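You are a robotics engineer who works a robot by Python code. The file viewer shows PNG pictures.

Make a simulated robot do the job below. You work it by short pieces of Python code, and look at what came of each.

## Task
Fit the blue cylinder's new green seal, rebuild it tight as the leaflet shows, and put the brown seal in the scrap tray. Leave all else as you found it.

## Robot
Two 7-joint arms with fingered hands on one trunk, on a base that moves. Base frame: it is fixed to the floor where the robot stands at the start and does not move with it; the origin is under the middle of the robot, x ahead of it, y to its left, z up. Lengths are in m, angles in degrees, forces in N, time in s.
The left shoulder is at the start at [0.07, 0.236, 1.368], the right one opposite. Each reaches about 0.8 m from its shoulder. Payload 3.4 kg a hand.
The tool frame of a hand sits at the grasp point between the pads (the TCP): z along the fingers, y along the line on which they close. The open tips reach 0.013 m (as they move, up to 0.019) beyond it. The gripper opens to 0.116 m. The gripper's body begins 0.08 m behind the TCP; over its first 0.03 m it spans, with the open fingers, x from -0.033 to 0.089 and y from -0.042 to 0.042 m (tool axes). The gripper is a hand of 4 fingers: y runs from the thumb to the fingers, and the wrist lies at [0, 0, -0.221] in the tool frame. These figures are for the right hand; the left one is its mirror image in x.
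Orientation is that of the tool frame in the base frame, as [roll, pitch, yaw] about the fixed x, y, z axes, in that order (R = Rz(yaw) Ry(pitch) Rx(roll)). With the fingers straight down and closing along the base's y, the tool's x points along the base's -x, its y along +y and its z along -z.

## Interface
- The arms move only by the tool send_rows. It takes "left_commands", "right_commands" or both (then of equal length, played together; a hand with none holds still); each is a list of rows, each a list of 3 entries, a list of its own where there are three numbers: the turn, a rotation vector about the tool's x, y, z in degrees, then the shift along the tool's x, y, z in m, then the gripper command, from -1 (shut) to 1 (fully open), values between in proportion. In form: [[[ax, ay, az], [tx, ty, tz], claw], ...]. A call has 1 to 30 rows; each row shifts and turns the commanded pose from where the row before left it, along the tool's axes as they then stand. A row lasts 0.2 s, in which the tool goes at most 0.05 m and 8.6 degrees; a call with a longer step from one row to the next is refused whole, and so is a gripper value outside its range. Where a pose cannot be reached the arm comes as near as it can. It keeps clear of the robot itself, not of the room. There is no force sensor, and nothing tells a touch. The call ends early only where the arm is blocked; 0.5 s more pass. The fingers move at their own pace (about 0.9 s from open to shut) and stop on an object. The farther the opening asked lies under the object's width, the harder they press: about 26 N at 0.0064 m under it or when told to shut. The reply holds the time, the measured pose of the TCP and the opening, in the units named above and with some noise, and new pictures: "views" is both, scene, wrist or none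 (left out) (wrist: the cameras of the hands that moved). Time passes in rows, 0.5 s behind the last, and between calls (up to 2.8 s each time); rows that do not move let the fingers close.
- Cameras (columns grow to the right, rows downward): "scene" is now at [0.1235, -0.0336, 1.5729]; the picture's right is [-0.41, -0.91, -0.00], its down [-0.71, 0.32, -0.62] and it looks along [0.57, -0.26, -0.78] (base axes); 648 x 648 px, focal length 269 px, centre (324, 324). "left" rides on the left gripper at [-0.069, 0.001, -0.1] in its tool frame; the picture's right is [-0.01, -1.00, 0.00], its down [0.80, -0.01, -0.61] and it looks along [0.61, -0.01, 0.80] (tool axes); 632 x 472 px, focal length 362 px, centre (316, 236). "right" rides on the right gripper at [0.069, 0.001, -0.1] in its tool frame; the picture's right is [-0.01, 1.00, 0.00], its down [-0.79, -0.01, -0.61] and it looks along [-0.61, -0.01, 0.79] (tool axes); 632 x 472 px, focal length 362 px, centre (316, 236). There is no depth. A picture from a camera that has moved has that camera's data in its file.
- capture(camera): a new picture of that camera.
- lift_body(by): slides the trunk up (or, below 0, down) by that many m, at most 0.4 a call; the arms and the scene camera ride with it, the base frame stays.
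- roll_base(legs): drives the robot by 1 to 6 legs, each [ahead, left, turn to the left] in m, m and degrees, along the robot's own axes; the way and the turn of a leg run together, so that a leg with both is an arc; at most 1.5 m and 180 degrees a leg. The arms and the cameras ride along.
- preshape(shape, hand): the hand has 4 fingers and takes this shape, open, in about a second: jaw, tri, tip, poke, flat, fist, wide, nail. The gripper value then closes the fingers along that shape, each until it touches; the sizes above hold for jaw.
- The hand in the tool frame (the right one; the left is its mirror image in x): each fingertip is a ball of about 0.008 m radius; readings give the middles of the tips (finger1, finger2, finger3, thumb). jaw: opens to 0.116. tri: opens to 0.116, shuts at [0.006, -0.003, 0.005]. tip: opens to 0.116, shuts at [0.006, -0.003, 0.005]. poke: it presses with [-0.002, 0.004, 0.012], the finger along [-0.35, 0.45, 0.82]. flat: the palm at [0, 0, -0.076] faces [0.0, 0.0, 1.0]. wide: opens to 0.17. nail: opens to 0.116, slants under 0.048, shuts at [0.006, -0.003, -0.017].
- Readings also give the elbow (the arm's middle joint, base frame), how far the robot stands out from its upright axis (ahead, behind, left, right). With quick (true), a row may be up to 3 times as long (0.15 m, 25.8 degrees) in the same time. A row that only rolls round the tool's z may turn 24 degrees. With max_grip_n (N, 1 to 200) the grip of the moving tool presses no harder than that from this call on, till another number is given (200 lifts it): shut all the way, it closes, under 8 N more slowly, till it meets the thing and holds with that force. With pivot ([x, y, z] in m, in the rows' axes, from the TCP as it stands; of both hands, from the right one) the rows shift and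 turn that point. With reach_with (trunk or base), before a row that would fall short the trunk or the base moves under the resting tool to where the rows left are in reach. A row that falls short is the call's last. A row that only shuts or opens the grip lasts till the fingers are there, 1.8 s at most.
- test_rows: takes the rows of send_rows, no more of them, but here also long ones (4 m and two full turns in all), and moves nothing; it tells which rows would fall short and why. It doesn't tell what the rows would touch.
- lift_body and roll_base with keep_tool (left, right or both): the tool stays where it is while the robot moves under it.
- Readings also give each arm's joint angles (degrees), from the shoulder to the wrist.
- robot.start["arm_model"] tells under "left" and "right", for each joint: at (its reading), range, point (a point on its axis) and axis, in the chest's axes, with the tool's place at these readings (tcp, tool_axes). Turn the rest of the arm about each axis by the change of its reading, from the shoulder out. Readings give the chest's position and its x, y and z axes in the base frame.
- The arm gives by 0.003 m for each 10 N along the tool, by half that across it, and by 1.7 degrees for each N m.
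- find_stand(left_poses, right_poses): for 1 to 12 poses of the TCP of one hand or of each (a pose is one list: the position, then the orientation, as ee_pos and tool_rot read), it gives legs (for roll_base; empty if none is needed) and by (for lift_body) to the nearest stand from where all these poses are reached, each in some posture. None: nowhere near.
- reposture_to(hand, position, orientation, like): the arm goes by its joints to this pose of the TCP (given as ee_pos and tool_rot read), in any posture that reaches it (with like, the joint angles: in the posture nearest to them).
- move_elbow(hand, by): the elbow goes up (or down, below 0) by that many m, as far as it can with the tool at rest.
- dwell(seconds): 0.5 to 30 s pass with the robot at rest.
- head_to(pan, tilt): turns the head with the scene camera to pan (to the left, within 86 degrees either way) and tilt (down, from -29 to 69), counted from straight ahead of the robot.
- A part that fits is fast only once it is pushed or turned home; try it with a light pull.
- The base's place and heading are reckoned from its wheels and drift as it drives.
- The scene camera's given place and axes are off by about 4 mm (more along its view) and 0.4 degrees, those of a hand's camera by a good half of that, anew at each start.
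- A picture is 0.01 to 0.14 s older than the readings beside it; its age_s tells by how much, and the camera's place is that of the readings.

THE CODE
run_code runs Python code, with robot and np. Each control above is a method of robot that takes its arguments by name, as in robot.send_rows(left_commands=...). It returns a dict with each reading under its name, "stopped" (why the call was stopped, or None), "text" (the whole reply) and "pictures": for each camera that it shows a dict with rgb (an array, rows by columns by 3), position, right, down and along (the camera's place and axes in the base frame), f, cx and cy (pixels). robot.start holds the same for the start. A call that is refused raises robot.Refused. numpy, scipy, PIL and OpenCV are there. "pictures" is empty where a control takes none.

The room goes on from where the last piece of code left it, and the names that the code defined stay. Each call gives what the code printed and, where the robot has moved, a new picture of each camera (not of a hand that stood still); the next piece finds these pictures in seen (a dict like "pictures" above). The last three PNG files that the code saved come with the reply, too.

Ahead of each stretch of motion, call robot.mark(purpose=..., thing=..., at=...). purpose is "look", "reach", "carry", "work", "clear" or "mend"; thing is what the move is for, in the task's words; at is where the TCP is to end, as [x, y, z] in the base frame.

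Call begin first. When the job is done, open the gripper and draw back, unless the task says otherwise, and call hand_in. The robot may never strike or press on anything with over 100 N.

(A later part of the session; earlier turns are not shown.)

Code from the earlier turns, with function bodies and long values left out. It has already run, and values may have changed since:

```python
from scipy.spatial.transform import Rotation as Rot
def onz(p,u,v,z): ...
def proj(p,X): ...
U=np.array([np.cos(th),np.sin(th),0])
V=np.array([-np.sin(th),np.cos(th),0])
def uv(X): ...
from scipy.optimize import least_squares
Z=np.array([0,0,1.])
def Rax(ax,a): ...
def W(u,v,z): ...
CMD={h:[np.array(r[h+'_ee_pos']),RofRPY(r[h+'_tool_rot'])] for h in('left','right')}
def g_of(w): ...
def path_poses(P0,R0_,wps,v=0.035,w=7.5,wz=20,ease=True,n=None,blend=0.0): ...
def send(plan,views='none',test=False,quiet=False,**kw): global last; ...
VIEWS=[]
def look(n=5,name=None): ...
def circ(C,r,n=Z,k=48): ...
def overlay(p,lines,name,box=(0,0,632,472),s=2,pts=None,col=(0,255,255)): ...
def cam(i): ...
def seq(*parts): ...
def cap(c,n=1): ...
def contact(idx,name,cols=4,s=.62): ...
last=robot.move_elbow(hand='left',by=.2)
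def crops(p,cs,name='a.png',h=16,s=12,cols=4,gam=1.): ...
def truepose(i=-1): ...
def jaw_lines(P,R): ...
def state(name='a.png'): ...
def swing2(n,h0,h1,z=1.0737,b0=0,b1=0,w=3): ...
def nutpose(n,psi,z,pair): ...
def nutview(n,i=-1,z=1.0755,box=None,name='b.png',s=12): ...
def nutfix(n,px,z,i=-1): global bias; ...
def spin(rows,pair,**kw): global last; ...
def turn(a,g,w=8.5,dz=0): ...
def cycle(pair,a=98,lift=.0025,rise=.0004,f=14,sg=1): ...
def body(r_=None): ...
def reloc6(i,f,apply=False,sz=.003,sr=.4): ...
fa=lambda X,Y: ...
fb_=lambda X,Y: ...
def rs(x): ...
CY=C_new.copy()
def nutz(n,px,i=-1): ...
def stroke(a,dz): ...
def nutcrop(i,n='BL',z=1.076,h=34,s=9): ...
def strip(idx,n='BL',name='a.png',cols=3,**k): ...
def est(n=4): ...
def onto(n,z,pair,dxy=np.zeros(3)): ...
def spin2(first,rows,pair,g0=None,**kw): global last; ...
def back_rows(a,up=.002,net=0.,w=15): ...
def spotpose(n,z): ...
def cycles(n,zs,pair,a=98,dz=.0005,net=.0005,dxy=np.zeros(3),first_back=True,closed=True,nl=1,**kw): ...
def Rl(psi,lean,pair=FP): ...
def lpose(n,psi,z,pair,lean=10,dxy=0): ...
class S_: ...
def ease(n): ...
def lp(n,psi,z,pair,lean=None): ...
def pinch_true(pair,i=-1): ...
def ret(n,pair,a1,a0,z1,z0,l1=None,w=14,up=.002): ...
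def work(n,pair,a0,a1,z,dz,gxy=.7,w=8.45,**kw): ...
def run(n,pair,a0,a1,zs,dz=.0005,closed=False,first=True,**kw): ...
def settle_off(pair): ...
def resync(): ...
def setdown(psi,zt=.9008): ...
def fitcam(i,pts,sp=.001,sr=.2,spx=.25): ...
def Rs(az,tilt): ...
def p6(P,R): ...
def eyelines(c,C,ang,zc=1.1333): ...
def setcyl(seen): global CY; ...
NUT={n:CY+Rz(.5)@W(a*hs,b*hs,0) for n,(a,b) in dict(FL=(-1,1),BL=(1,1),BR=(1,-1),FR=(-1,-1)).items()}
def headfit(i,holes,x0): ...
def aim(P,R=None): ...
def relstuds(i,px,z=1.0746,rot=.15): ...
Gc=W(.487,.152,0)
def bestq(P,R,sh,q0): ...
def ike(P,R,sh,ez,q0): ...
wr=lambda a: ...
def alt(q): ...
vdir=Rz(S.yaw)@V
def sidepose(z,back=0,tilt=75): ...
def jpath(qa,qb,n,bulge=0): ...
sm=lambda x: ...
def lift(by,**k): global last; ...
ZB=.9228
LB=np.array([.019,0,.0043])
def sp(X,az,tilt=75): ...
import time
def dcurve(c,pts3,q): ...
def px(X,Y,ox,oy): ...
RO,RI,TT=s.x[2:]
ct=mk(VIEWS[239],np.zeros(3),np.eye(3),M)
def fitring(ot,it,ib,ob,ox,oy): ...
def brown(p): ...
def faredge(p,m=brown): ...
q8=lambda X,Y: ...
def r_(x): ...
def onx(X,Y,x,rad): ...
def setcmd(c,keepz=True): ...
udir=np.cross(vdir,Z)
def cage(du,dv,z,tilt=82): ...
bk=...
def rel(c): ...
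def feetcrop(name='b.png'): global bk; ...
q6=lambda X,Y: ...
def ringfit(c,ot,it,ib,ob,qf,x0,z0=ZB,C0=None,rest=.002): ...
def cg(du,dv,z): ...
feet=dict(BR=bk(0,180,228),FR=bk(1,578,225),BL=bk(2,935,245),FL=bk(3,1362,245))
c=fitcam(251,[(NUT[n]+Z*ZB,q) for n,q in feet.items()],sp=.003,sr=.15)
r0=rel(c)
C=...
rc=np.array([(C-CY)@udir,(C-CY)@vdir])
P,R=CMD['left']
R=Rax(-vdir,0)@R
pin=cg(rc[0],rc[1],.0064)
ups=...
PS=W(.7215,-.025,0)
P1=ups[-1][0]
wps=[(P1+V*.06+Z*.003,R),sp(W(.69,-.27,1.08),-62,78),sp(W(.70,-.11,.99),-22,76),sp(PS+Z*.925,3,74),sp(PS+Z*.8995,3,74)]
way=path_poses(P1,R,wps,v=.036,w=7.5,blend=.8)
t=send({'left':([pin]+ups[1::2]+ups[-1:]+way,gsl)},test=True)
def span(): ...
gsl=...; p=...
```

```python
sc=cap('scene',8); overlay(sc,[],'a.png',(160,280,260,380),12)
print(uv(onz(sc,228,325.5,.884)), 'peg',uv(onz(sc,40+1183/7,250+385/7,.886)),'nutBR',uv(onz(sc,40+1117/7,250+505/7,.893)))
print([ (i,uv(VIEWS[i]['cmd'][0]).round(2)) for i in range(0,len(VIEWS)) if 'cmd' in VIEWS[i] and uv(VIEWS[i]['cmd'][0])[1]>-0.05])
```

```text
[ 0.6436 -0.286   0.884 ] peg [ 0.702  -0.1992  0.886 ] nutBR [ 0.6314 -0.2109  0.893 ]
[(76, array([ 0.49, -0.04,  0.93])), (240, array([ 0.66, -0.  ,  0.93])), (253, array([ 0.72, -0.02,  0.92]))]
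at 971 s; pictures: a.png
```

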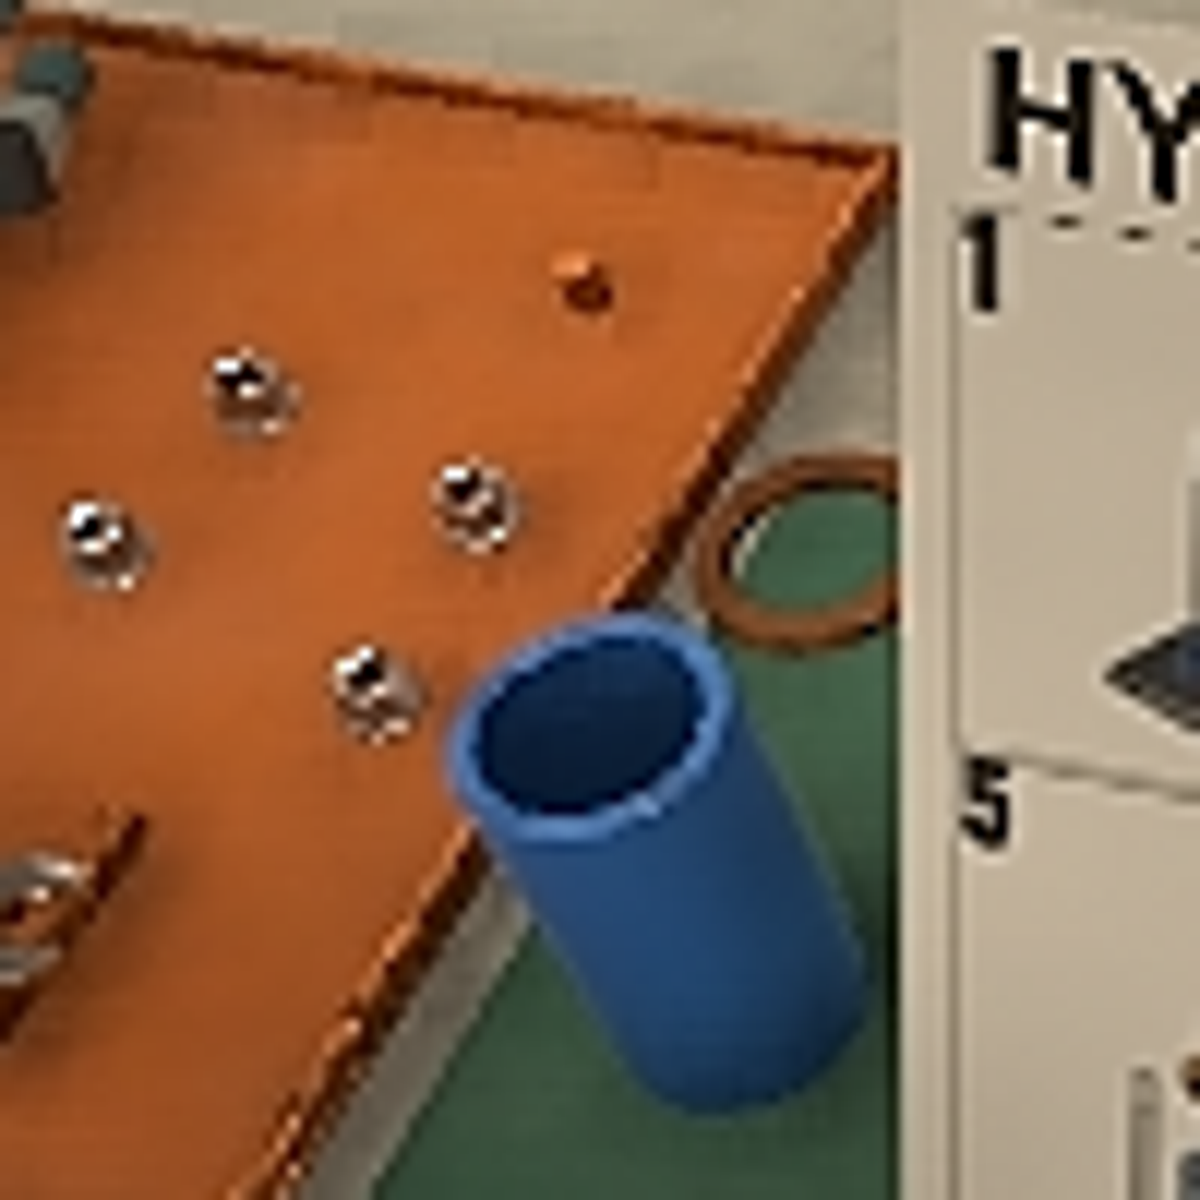

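```python
Gc=np.array(Gc,float); print(uv(Gc)); G0=Gc*[1,1,0]
BROWN=W(.635,-.294,0)
P,R=CMD['left']
for az in(25,35,45):
    q=np.array(last['left_joint angles'])
    for ez in(1.15,1.22):
        q_,err,e=ike(*sp(G0+Z*.897,az,71),np.zeros(3),ez,q); print(az,ez,q_.round().astype(int),round(err,1),uv(e).round(2))
AZG=35; tg=sp(G0+Z*.922,AZG,71)
w1=path_poses(P,R,[sp(W(.70,-.015,.935),6,73),sp(W(.54,.115,.945),28,71),tg],v=.035,w=7,blend=.9)
t=send({'left':(w1+[sp(G0+Z*.897,AZG,71)],g_of(.074))},test=True)
```

```text
[0.487 0.152 0.   ]
25 1.15 [  29   79 -147   38  126   63  142] 0.9 [ 0.3  -0.18  1.17]
25 1.22 [-40  83 -50  40 100  54 136] 0.9 [ 0.27 -0.17  1.19]
35 1.15 [-66  91 -29  55 122  51 125] 1.2 [ 0.29 -0.17  1.22]
35 1.22 [  55   91 -147   55  120   50  123] 0.0 [ 0.29 -0.16  1.22]
45 1.15 [  75  101 -147   65  127   39  100] 0.2 [ 0.25 -0.16  1.23]
45 1.22 [  75  101 -147   65  127   39  100] 0.0 [ 0.25 -0.16  1.23]
every row is in reach
left fingertips at the last pose, as now bent (base frame): [[0.505, 0.077, 0.937], [0.493, 0.073, 0.901], [0.518, 0.015, 0.901], [0.529, 0.02, 0.937]]
at 971 s; pictures: scene
```

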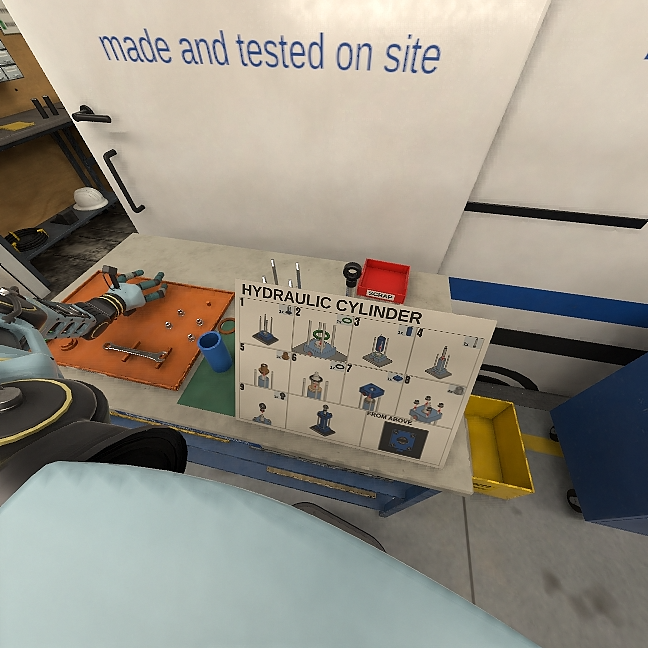

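```python
robot.mark(purpose='reach',thing='green seal',at=[float(x) for x in sp(G0+Z*.897,AZG,71)[0]])
send(seq((w1,g_of(.074))),max_grip_n=12); p=look(4,'a.png')
```

```text
left uvz [0.4893 0.1574 0.9455] err mm [0.5 4.2 4.1] rot err [ 0.35 -0.18 -0.01] w 0.0744 q [58.2, 100.3, -137.8, 59.6, 109.1, 43.8, 120.4] chest z 1.2447 
view 254
at 974 s; pictures: scene, left, a.png
```

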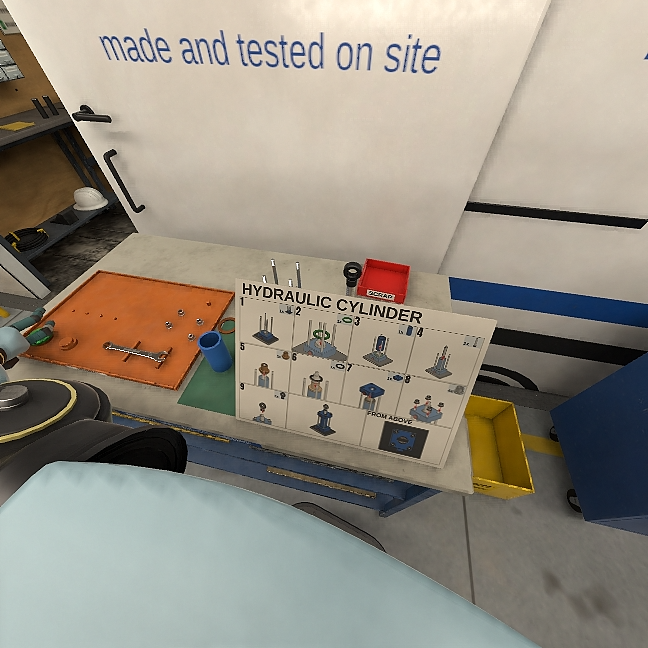

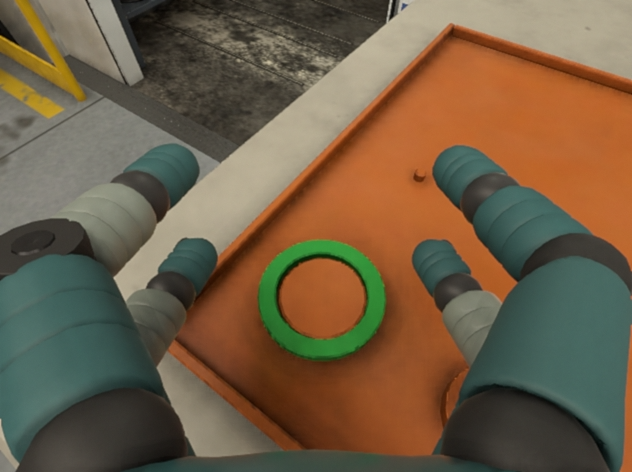

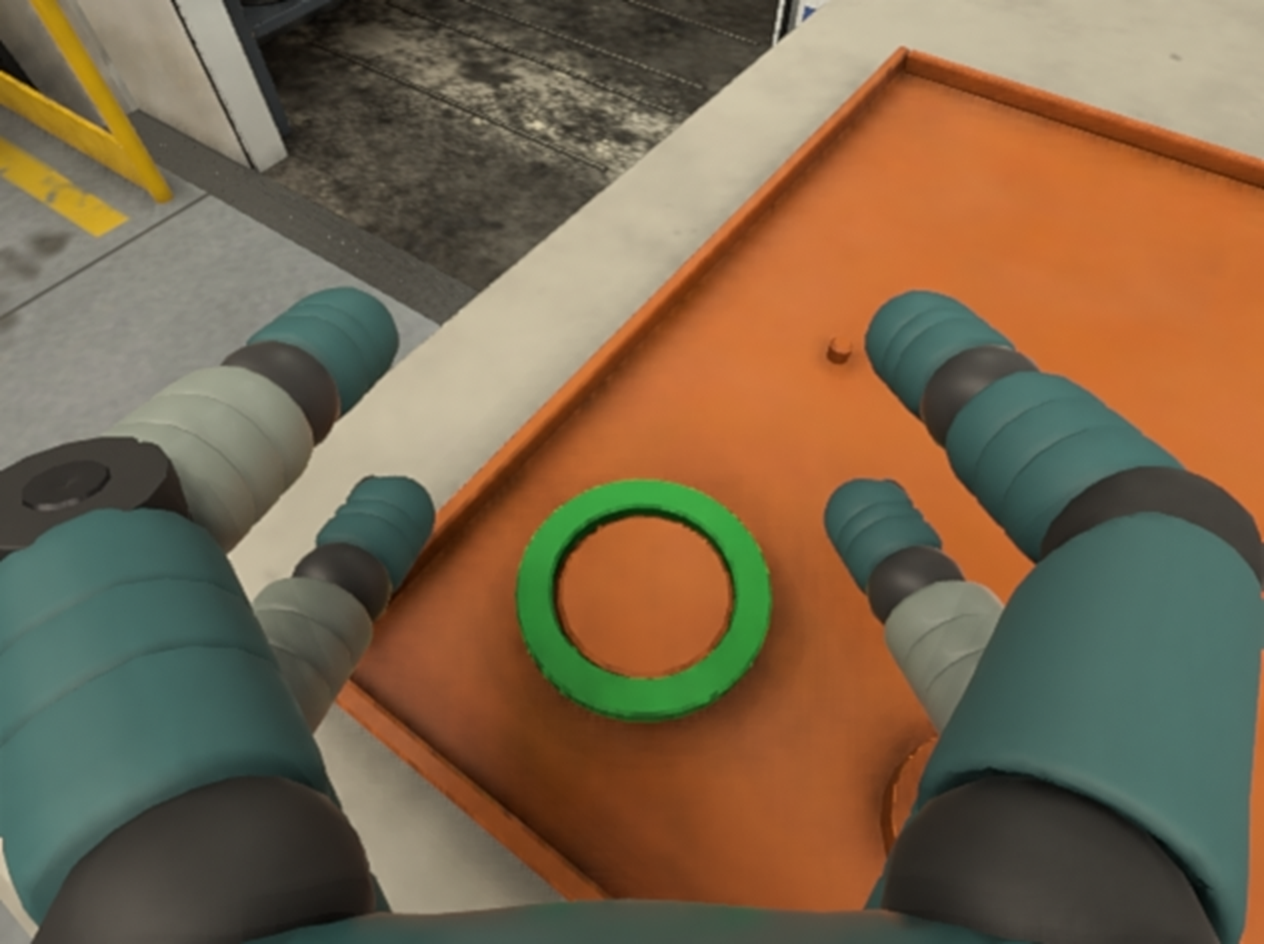

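```python
def greenmask(p):
    im=p['rgb'].astype(float); return im[...,1]-(im[...,0]*.62+im[...,2]*.45)
def edges(p,ctr,r0,r1,ang,f=greenmask,thr=None):
    from scipy.ndimage import map_coordinates
    m=f(p); out=[]
    for a in np.radians(ang):
        t=np.arange(r0,r1,.1); xs=ctr[0]+t*np.cos(a); ys=ctr[1]+t*np.sin(a); v=map_coordinates(m,[ys-.5,xs-.5],order=1)
        k=np.argmax(v); lo=v[k:].min(); th=(v[k]+lo)/2
        j=k+np.argmax(v[k:]<th); out.append((xs[j],ys[j]))
    return out
VIEWS[254]['load']=20; c=cam(254); p=VIEWS[254]
ot=edges(p,(322,299),48,74,[160,170,180,190,200,220,240,260,270,280,300,320,340,350,0,10,20])
def gfit(c,ot,C0):
    def r_(x): return [dcurve(c,circ(x,RO,Z,k=96),np.array(q)) for q in ot]
    s=least_squares(r_,C0,x_scale=1e-3); print(uv(s.x).round(4),s.fun.round(1)); return s.x
Gt=gfit(c,ot,G0+Z*.899); ball=c['P']+c['R']@LB; print('ring top - ball',(uv(Gt-ball)*1000).round(1))
overlay(p,[proj(c,circ(Gt,RO)),proj(c,circ(Gt,RI)),proj(c,circ(Gt-Z*.0053,RO))],'a.png',(246,226,400,372),8,pts=ot)
```

```text
[0.4871 0.1514 0.9   ] [-0.2  0.2  0.3  0.1 -0.1 -0.1 -0.1 -0.1  0.1  0.  -0.1  0.2  0.  -0.
  0.   0.  -0.1]
ring top - ball [ -0.2  -4.1 -25.5]
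at 974 s; pictures: a.png
```

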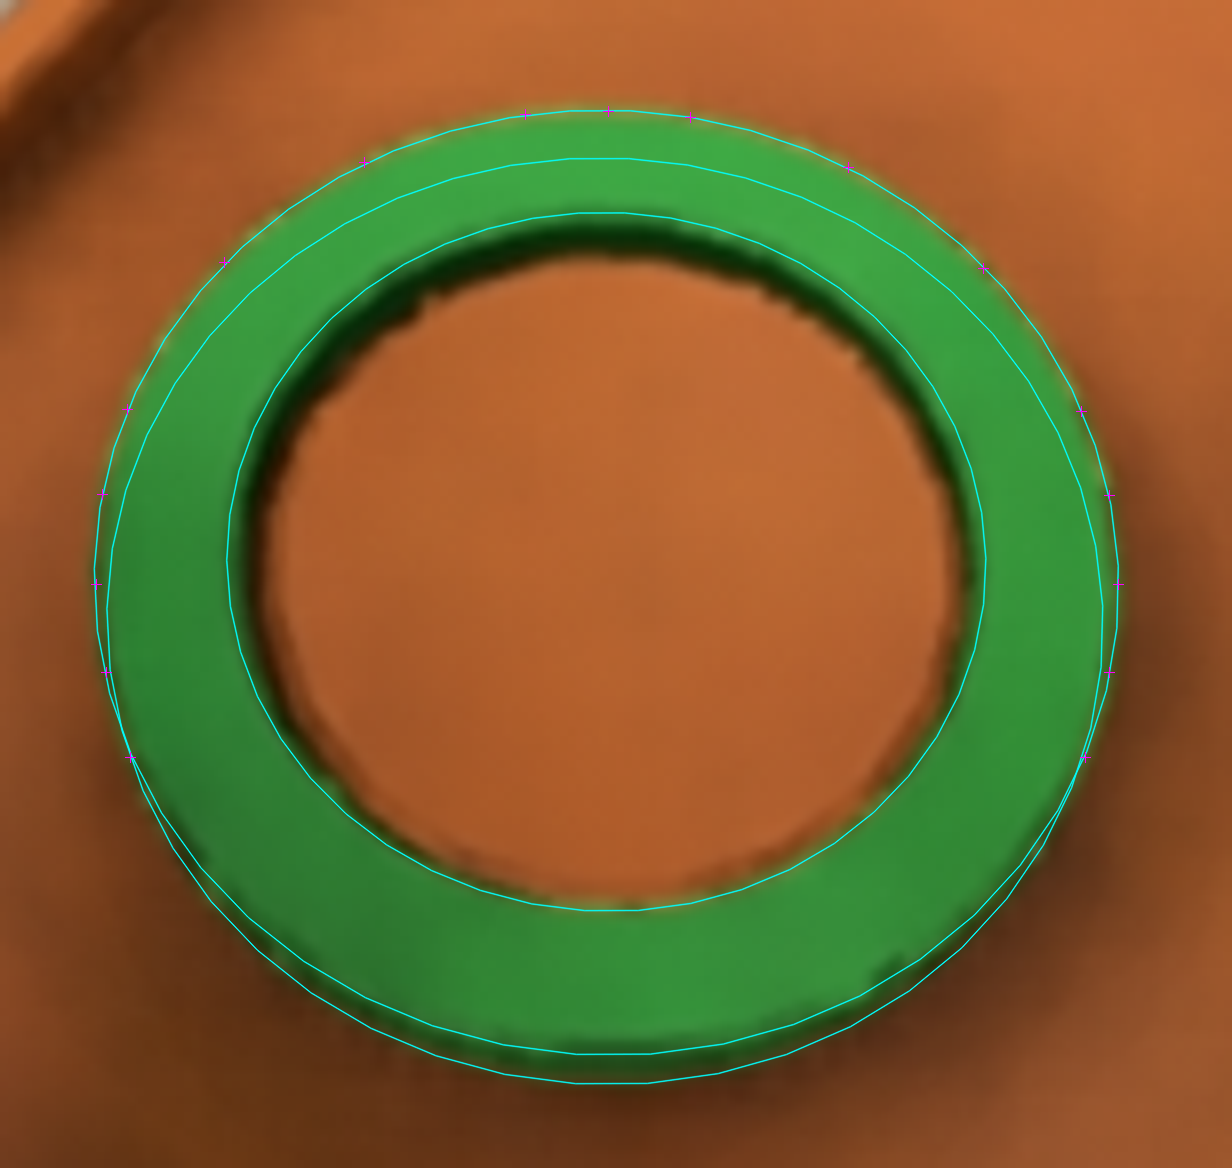

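```python
P,R=CMD['left']; Pn=P+(Gt-Z*.00265-ball)
send(seq((path_poses(P,R,[(Pn+Z*.012,R),(Pn,R)],n=5),[g_of(.074)]*2+[g_of(.066)]*3))); p=look(3); i=len(VIEWS)-1; p['load']=20; c=cam(i)
ctr=proj(c,Gt); ot=edges(p,ctr,50,84,[200,210,220,240,260,270,280,300,320,330,340,150,30])
ot=[q for q in ot if abs(dcurve(c,circ(Gt,RO,Z,k=96),np.array(q)))<5]
Gt2=gfit(c,ot,Gt); ball=c['P']+c['R']@LB; d=Gt2-Z*.00265-ball; print('mid - ball',(uv(d)*1000).round(1),(R.T@d*1000).round(1))
overlay(p,[proj(c,circ(Gt2,RO)),proj(c,circ(Gt2,RI))],'a.png',(186,170,446,350),5,pts=ot)
```

```text
left uvz [0.4881 0.151  0.916 ] err mm [-0.4  1.9  2.8] rot err [0.34 0.03 0.08] w 0.0661 q [51.9, 91.0, -144.9, 55.5, 121.0, 50.8, 123.1] chest z 1.2473 
view 255
[0.4858 0.151  0.9001] [ 0.2  0.1  0.1 -0.2 -0.  -0.3 -0.1  0.   0.1  0.1  0.  -0.1  0. ]
mid - ball [0.7 1.4 0.1] [-0.6  0.8  1.3]
at 976 s; pictures: scene, left, a.png
```

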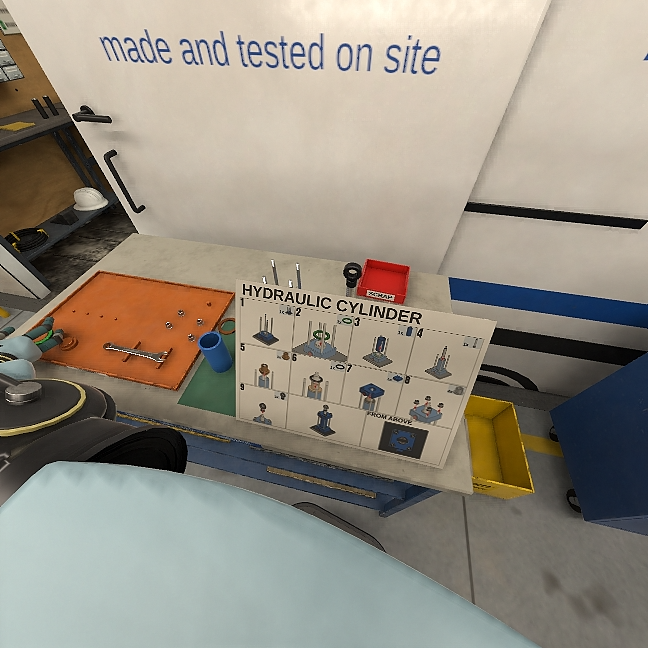

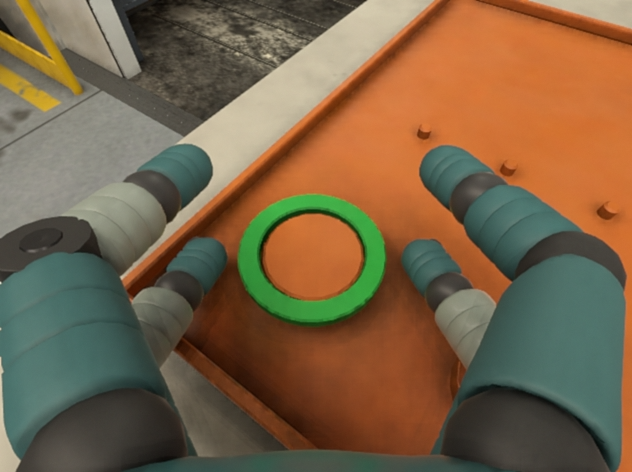

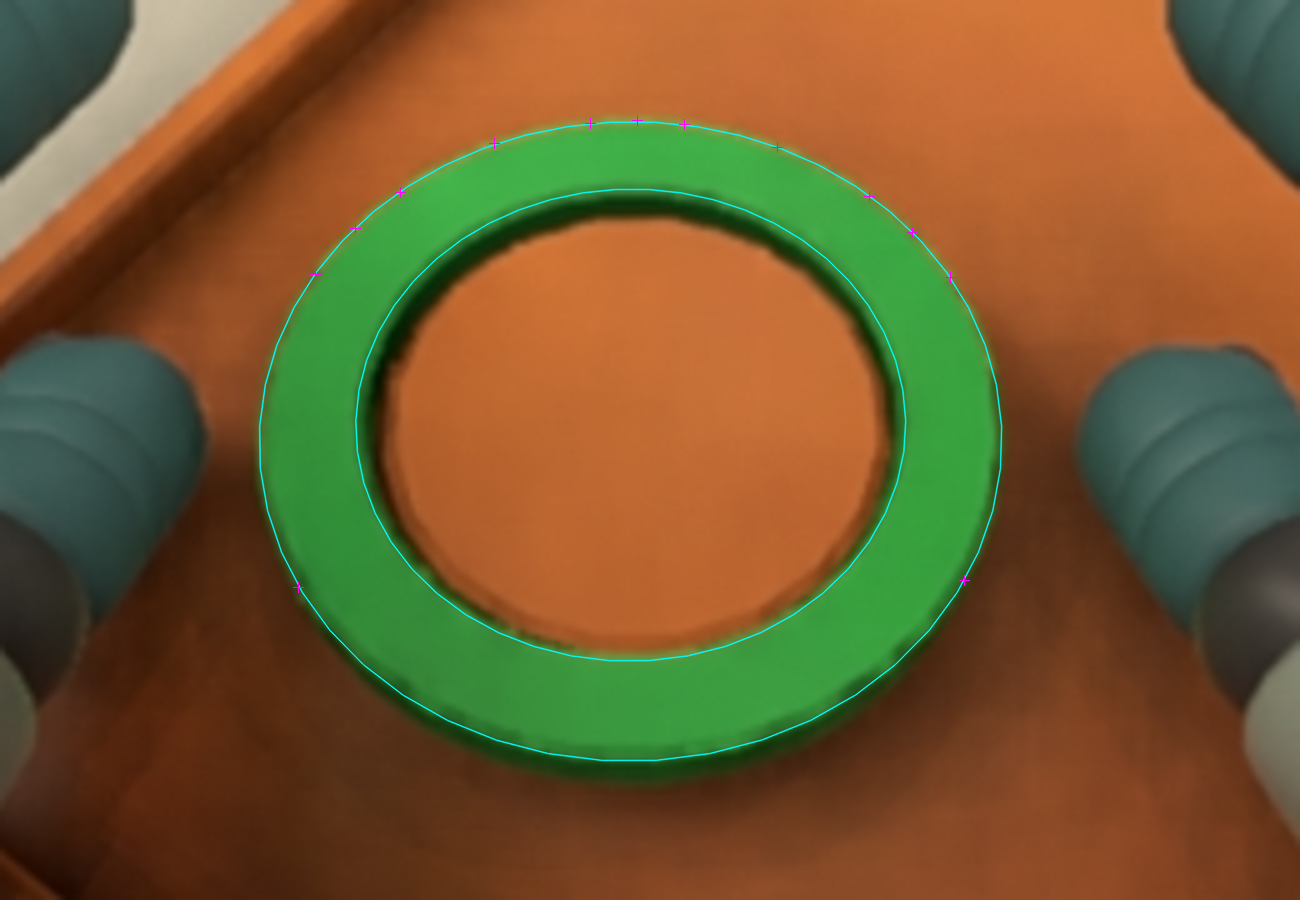

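```python
P,R=CMD['left']; Pn=P+d*.8-Z*.0004
gg=g_of(.047); i0=len(VIEWS)
robot.mark(purpose='work',thing='green seal',at=[float(x) for x in Pn])
send(seq(([(Pn,R)],g_of(.061)),([(Pn,R)],gg),([(Pn+Z*z,R) for z in(.003,.010,.020)],gg)),max_grip_n=8); p=look(1); print(span(),last['left_fingertips'])
P,R=CMD['left']; tg=cage(0,.012,.176,80)
wps=[sp(G0+U*.015-V*.012+Z*.945,33,71),sp(W(.63,0.0,1.0),0,73),sp(W(.69,-.27,1.09),-62,78),cage(0.002,.07,.178,80),tg]
way=path_poses(P,R,wps,v=.034,w=7,blend=.9); print(len(way))
t=send({'left':(way,gg)},test=True)
if span()>.0338 and 'every row' in t['text']:
    robot.mark(purpose='carry',thing='green seal',at=[float(x) for x in cage(0,0,.009,80)[0]])
    send(seq((way,gg))); look(3); print(span())
contact(range(i0,len(VIEWS)),'a.png',cols=2,s=1.3)
```

```text
left uvz [0.4884 0.1513 0.9387] err mm [-0.7  1.   5.8] rot err [0.34 0.03 0.08] w 0.0484 q [51.9, 96.8, -137.2, 59.0, 114.7, 47.1, 120.5] chest z 1.2495 
view 256
0.032799999999999996 [[-0.0184, 0.031, 0.0045], [0.0198, 0.0327, 0.0041], [0.0189, -0.0329, 0.0062], [-0.0192, -0.0322, 0.0048]]
23
every row is in reach
left fingertips at the last pose, as now bent (base frame): [[0.587, -0.592, 1.137], [0.591, -0.586, 1.1], [0.526, -0.573, 1.1], [0.526, -0.58, 1.137]]
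at 978 s; pictures: scene, left, a.png
```

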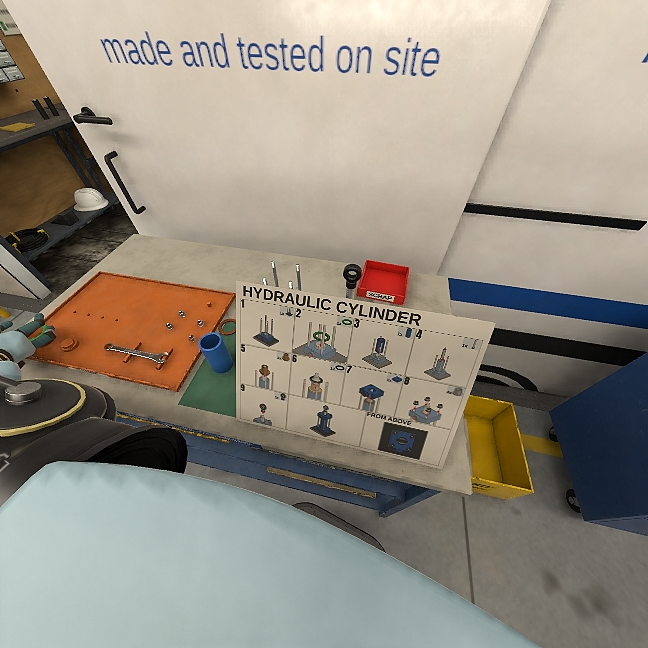

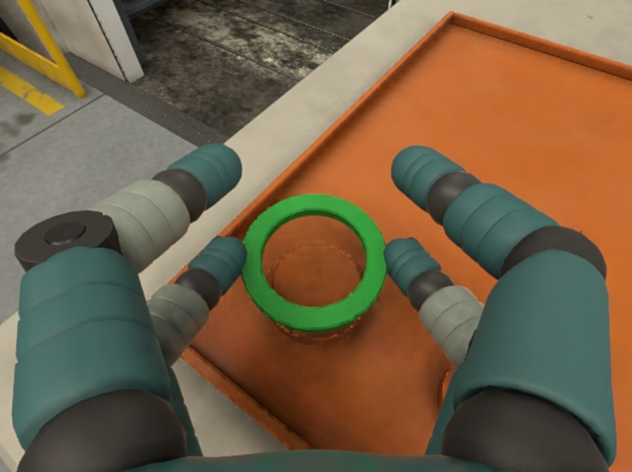

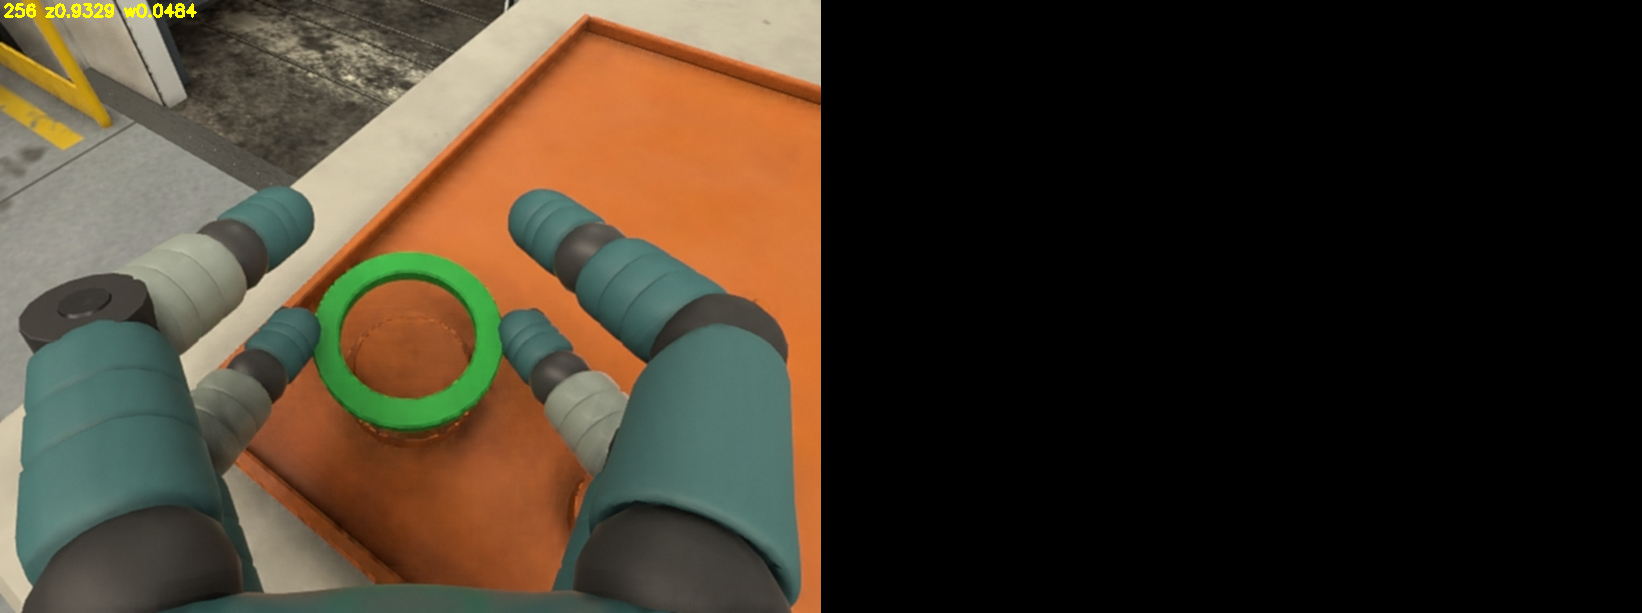

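```python
p=look(4); overlay(p,[],'a.png',(216,180,416,350),7); print(last['left_fingertips'])
n0=CMD['left'][1].T@Z
def heldfit(p,f=greenmask,ctr=(315,262)):
    ot=edges(p,ctr,48,84,[215,225,240,255,270,285,300,315,325],f); ob=edges(p,ctr,48,84,[40,50,60,75,90,105,120,130,140],f)
    def pose(x): return x[:3],Rot.from_rotvec([0,x[3],x[4]]).as_matrix()@n0
    def r_(x):
        C,n=pose(x); return [dcurve(ct,circ(C,RO,n,k=96),np.array(q)) for q in ot]+[dcurve(ct,circ(C-n*.003,RO,n,k=96),np.array(q)) for q in ob]
    s=least_squares(r_,[.017,0,.004,0,0],x_scale=[1e-3]*3+[.02]*2); C,n=pose(s.x); d=C-n*.00265-np.array([.019,0,.005])
    print('mid above ball',(d@n0*1000).round(1),'fwd',(d@np.cross([0,1,0],n0)*1000).round(1),'side',(d[1]*1000).round(1),'tilt',np.degrees(s.x[3:]).round(1),s.fun.round(1))
heldfit(VIEWS[255],ctr=(312,258)); heldfit(VIEWS[256]); heldfit(p)
```

```text
view 257
[[-0.0184, 0.031, 0.0045], [0.0198, 0.0327, 0.0041], [0.0189, -0.0329, 0.0062], [-0.0192, -0.0322, 0.0048]]
mid above ball -0.9 fwd 1.6 side 0.9 tilt [-1.  -0.7] [-0.2  0.   0.  -0.   0.1  0.2 -0.  -0.  -0.2 -0.1  0.2  0.2  0.1 -0.6
 -0.2  0.1  0.2  0.1]
mid above ball -0.2 fwd -0.3 side 0.1 tilt [-5.7  0. ] [-0.4 -0.1 -0.1  0.3  0.4 -0.  -0.1 -0.1 -0.1  0.1  0.4 -0.2 -0.  -0.3
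 -0.3  0.  -0.1  0.5]
mid above ball -0.3 fwd -0.3 side 0.1 tilt [-5.8  0. ] [-0.4 -0.1  0.   0.3  0.4 -0.1 -0.1 -0.2 -0.1  0.1  0.5 -0.3 -0.  -0.3
 -0.2  0.  -0.1  0.5]
at 978 s; pictures: a.png
```

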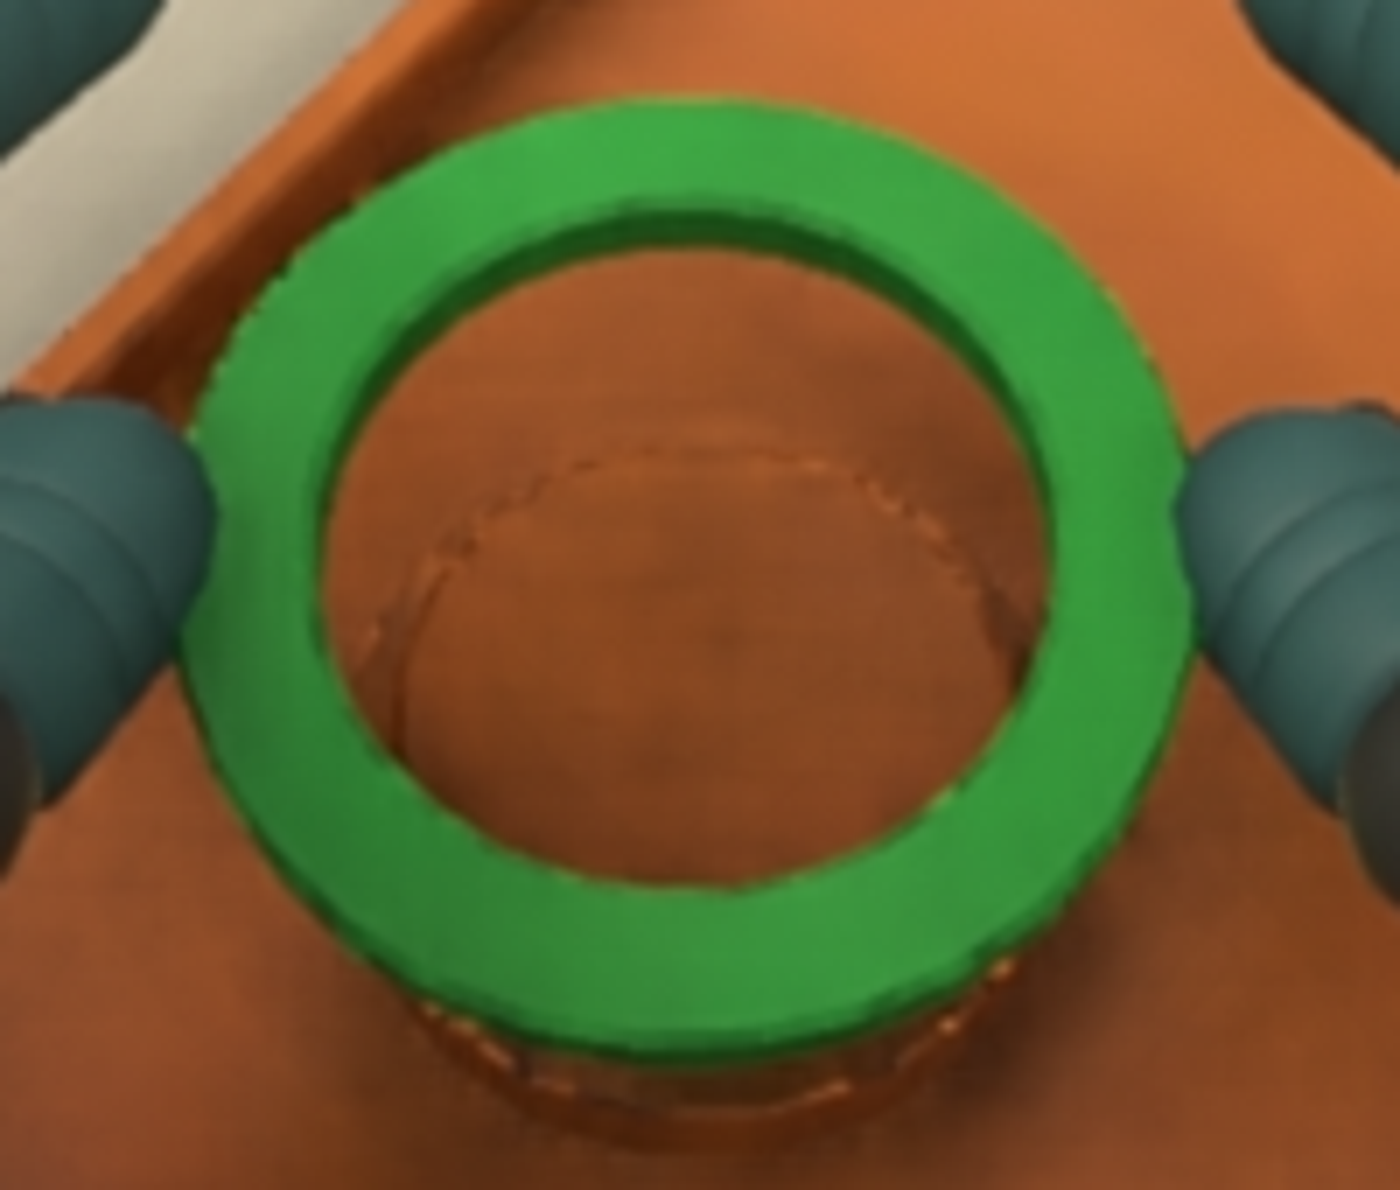

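```python
P,R=CMD['left']; tg=cage(0,-.005,.177,79)
wps=[sp(G0+U*.015-V*.012+Z*.945,33,71),sp(W(.63,0.0,1.0),0,73),sp(W(.69,-.27,1.09),-62,77),cage(0.002,.07,.179,79),tg]
way=path_poses(P,R,wps,v=.034,w=7,blend=.9)
robot.mark(purpose='carry',thing='green seal',at=[float(x) for x in cage(0,0,.009,79)[0]])
send(seq((way,gg))); p=look(3,'a.png'); print(span()); n0=CMD['left'][1].T@Z; heldfit(p)
p['load']=20; c=cam(len(VIEWS)-1); print((rel(c)*1000).round(1)); cs=[proj(c,NUT[n]+Z*1.0746).round() for n in('BL','FL')]+[proj(c,NUT[n]+Z*ZB).round() for n in('BR','FR')]; print(cs); bk=crops(p,cs,'b.png',h=24,s=8)
```

```text
left uvz [ 0.6739 -0.46    1.121 ] err mm [2.2 0.5 1.7] rot err [0.11 0.02 0.22] w 0.0479 q [66.6, 77.4, -76.5, 79.0, -11.9, 73.8, 172.3] chest z 1.2491 
view 258
0.031450000000000006
mid above ball -0.3 fwd -0.4 side -0.1 tilt [-13.9  -0.5] [ 0.4 -0.3  0.1 -0.6  0.3 -0.   0.3  0.5 -0.7  0.1  0.1 -0.5  0.3  0.4
 -0.1 -0.5 -0.1  0.3]
[  1.5  -3.8 177.9]
[array([239., 371.]), array([395., 372.]), array([278., 371.]), array([352., 372.])]
at 983 s; pictures: scene, left, a.png, b.png
```

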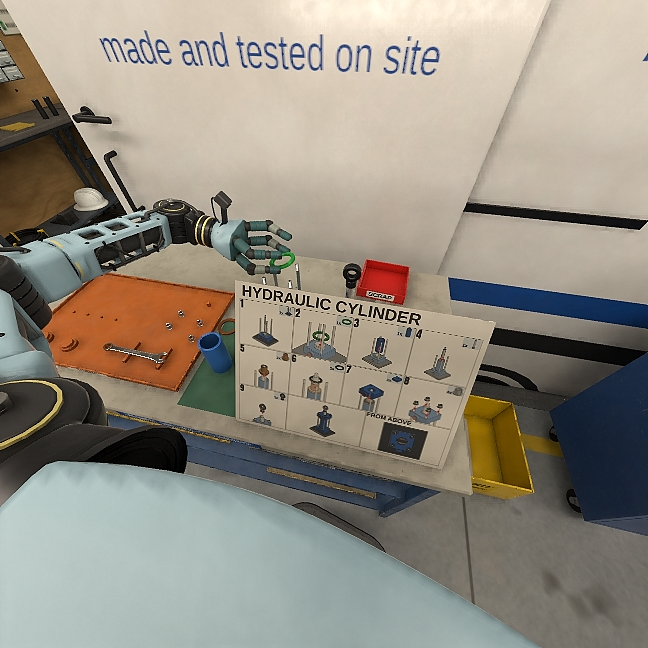

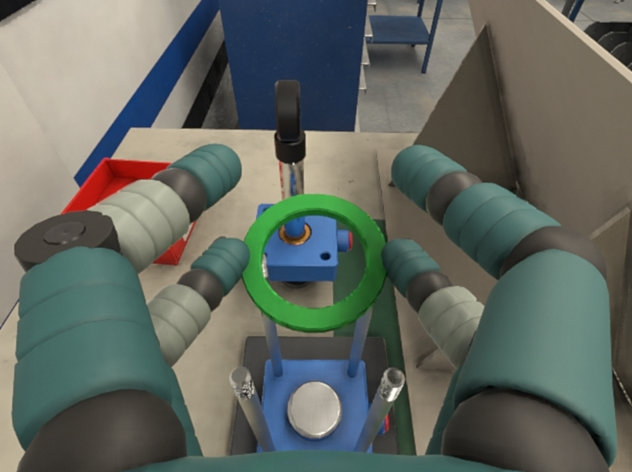

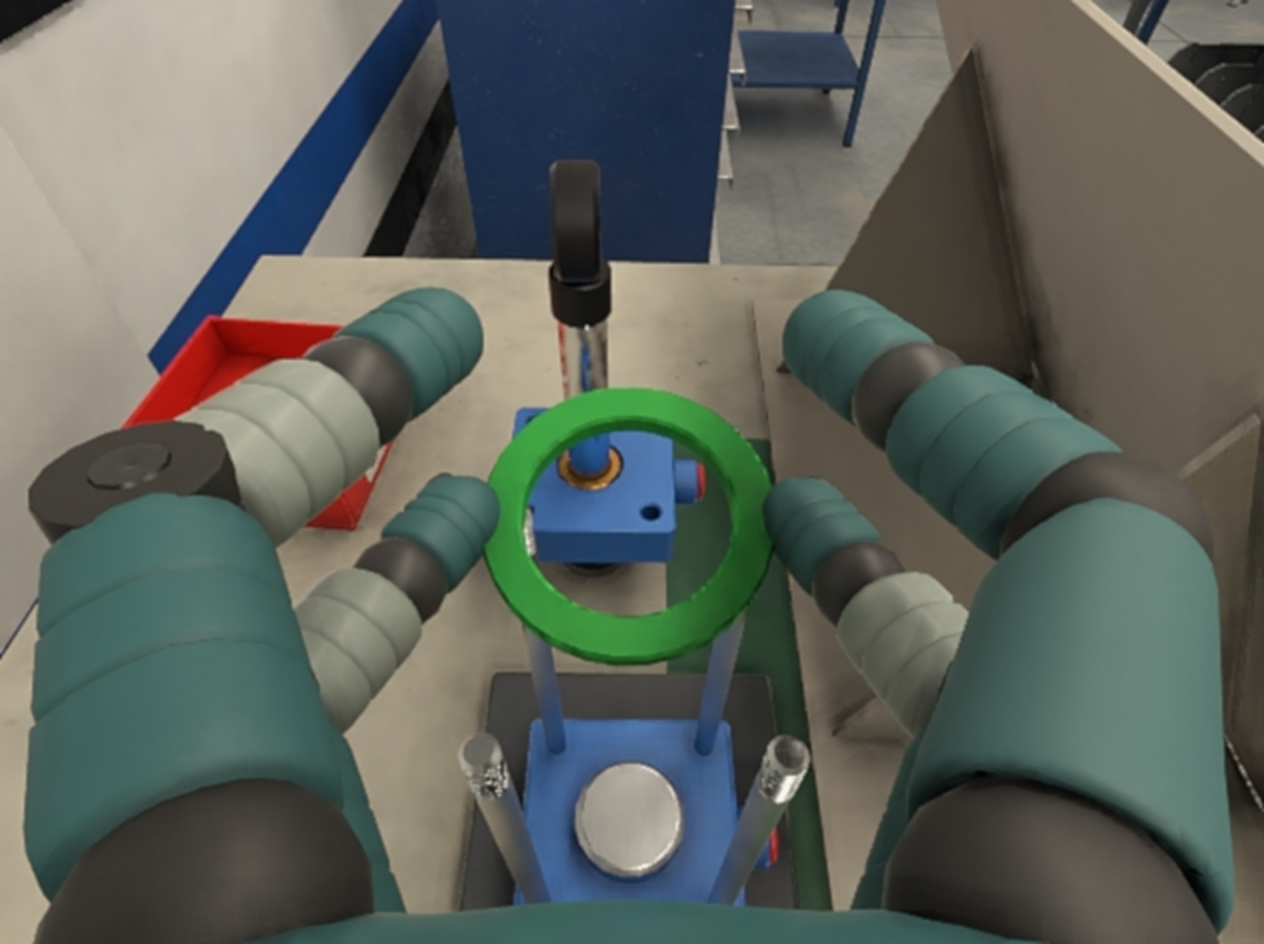

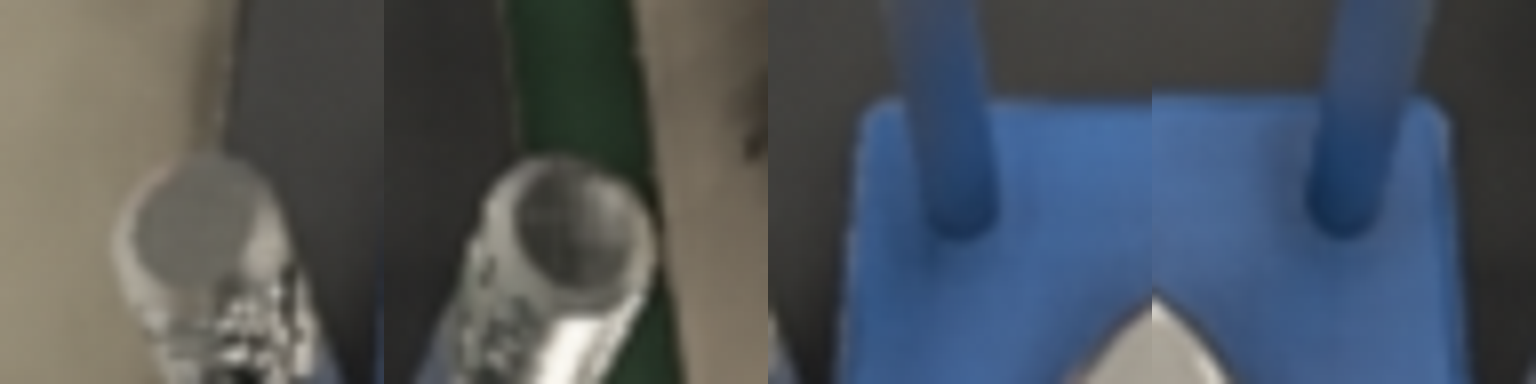

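```python
print(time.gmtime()[3:6],len(VIEWS))
pts=[(NUT['BL']+Z*1.0746,bk(0,195,222)),(NUT['FL']+Z*1.0746,bk(1,575,222)),(NUT['BR']+Z*ZB,bk(2,960,210)),(NUT['FR']+Z*ZB,bk(3,1342,210))]
c=fitcam(258,pts,sp=.003,sr=.25); r0=rel(c); print('ball rel',(r0*1000).round(1))
P,R=CMD['left']
w1=path_poses(P,R,[cg(.0003,-.0065,.166),cg(.0006,-.0065,.14),cg(.0008,-.006,.085)],v=.016,blend=.4)
send(seq((w1,gg))); p=look(3,'a.png'); print(span()); heldfit(p); feetcrop()
```

```text
(1, 4, 37) 259
258 shift [ 0.3 -0.9  1.9] [-0.07  0.07 -0.11] res [-0.3 -0.5  0.3  0.5  1.1  0.8 -1.  -0.8]
ball rel [  1.5  -4.6 179.5]
left uvz [ 0.6727 -0.4611  1.0254] err mm [1.7 0.8 0.7] rot err [0.11 0.04 0.13] w 0.0478 q [56.8, 70.5, -79.0, 70.0, -9.0, 74.3, 159.1] chest z 1.2491 
view 259
0.031450000000000006
mid above ball -1.2 fwd 0.3 side 0.1 tilt [-15.9  -0.6] [ 0.1  0.3 -0.3 -0.  -0.1 -0.3  0.   0.1  0.2 -0.3 -0.  -0.2  0.2  0.4
  0.3 -0.3  0.2 -0.4]
at 985 s; pictures: scene, left, a.png, b.png
```

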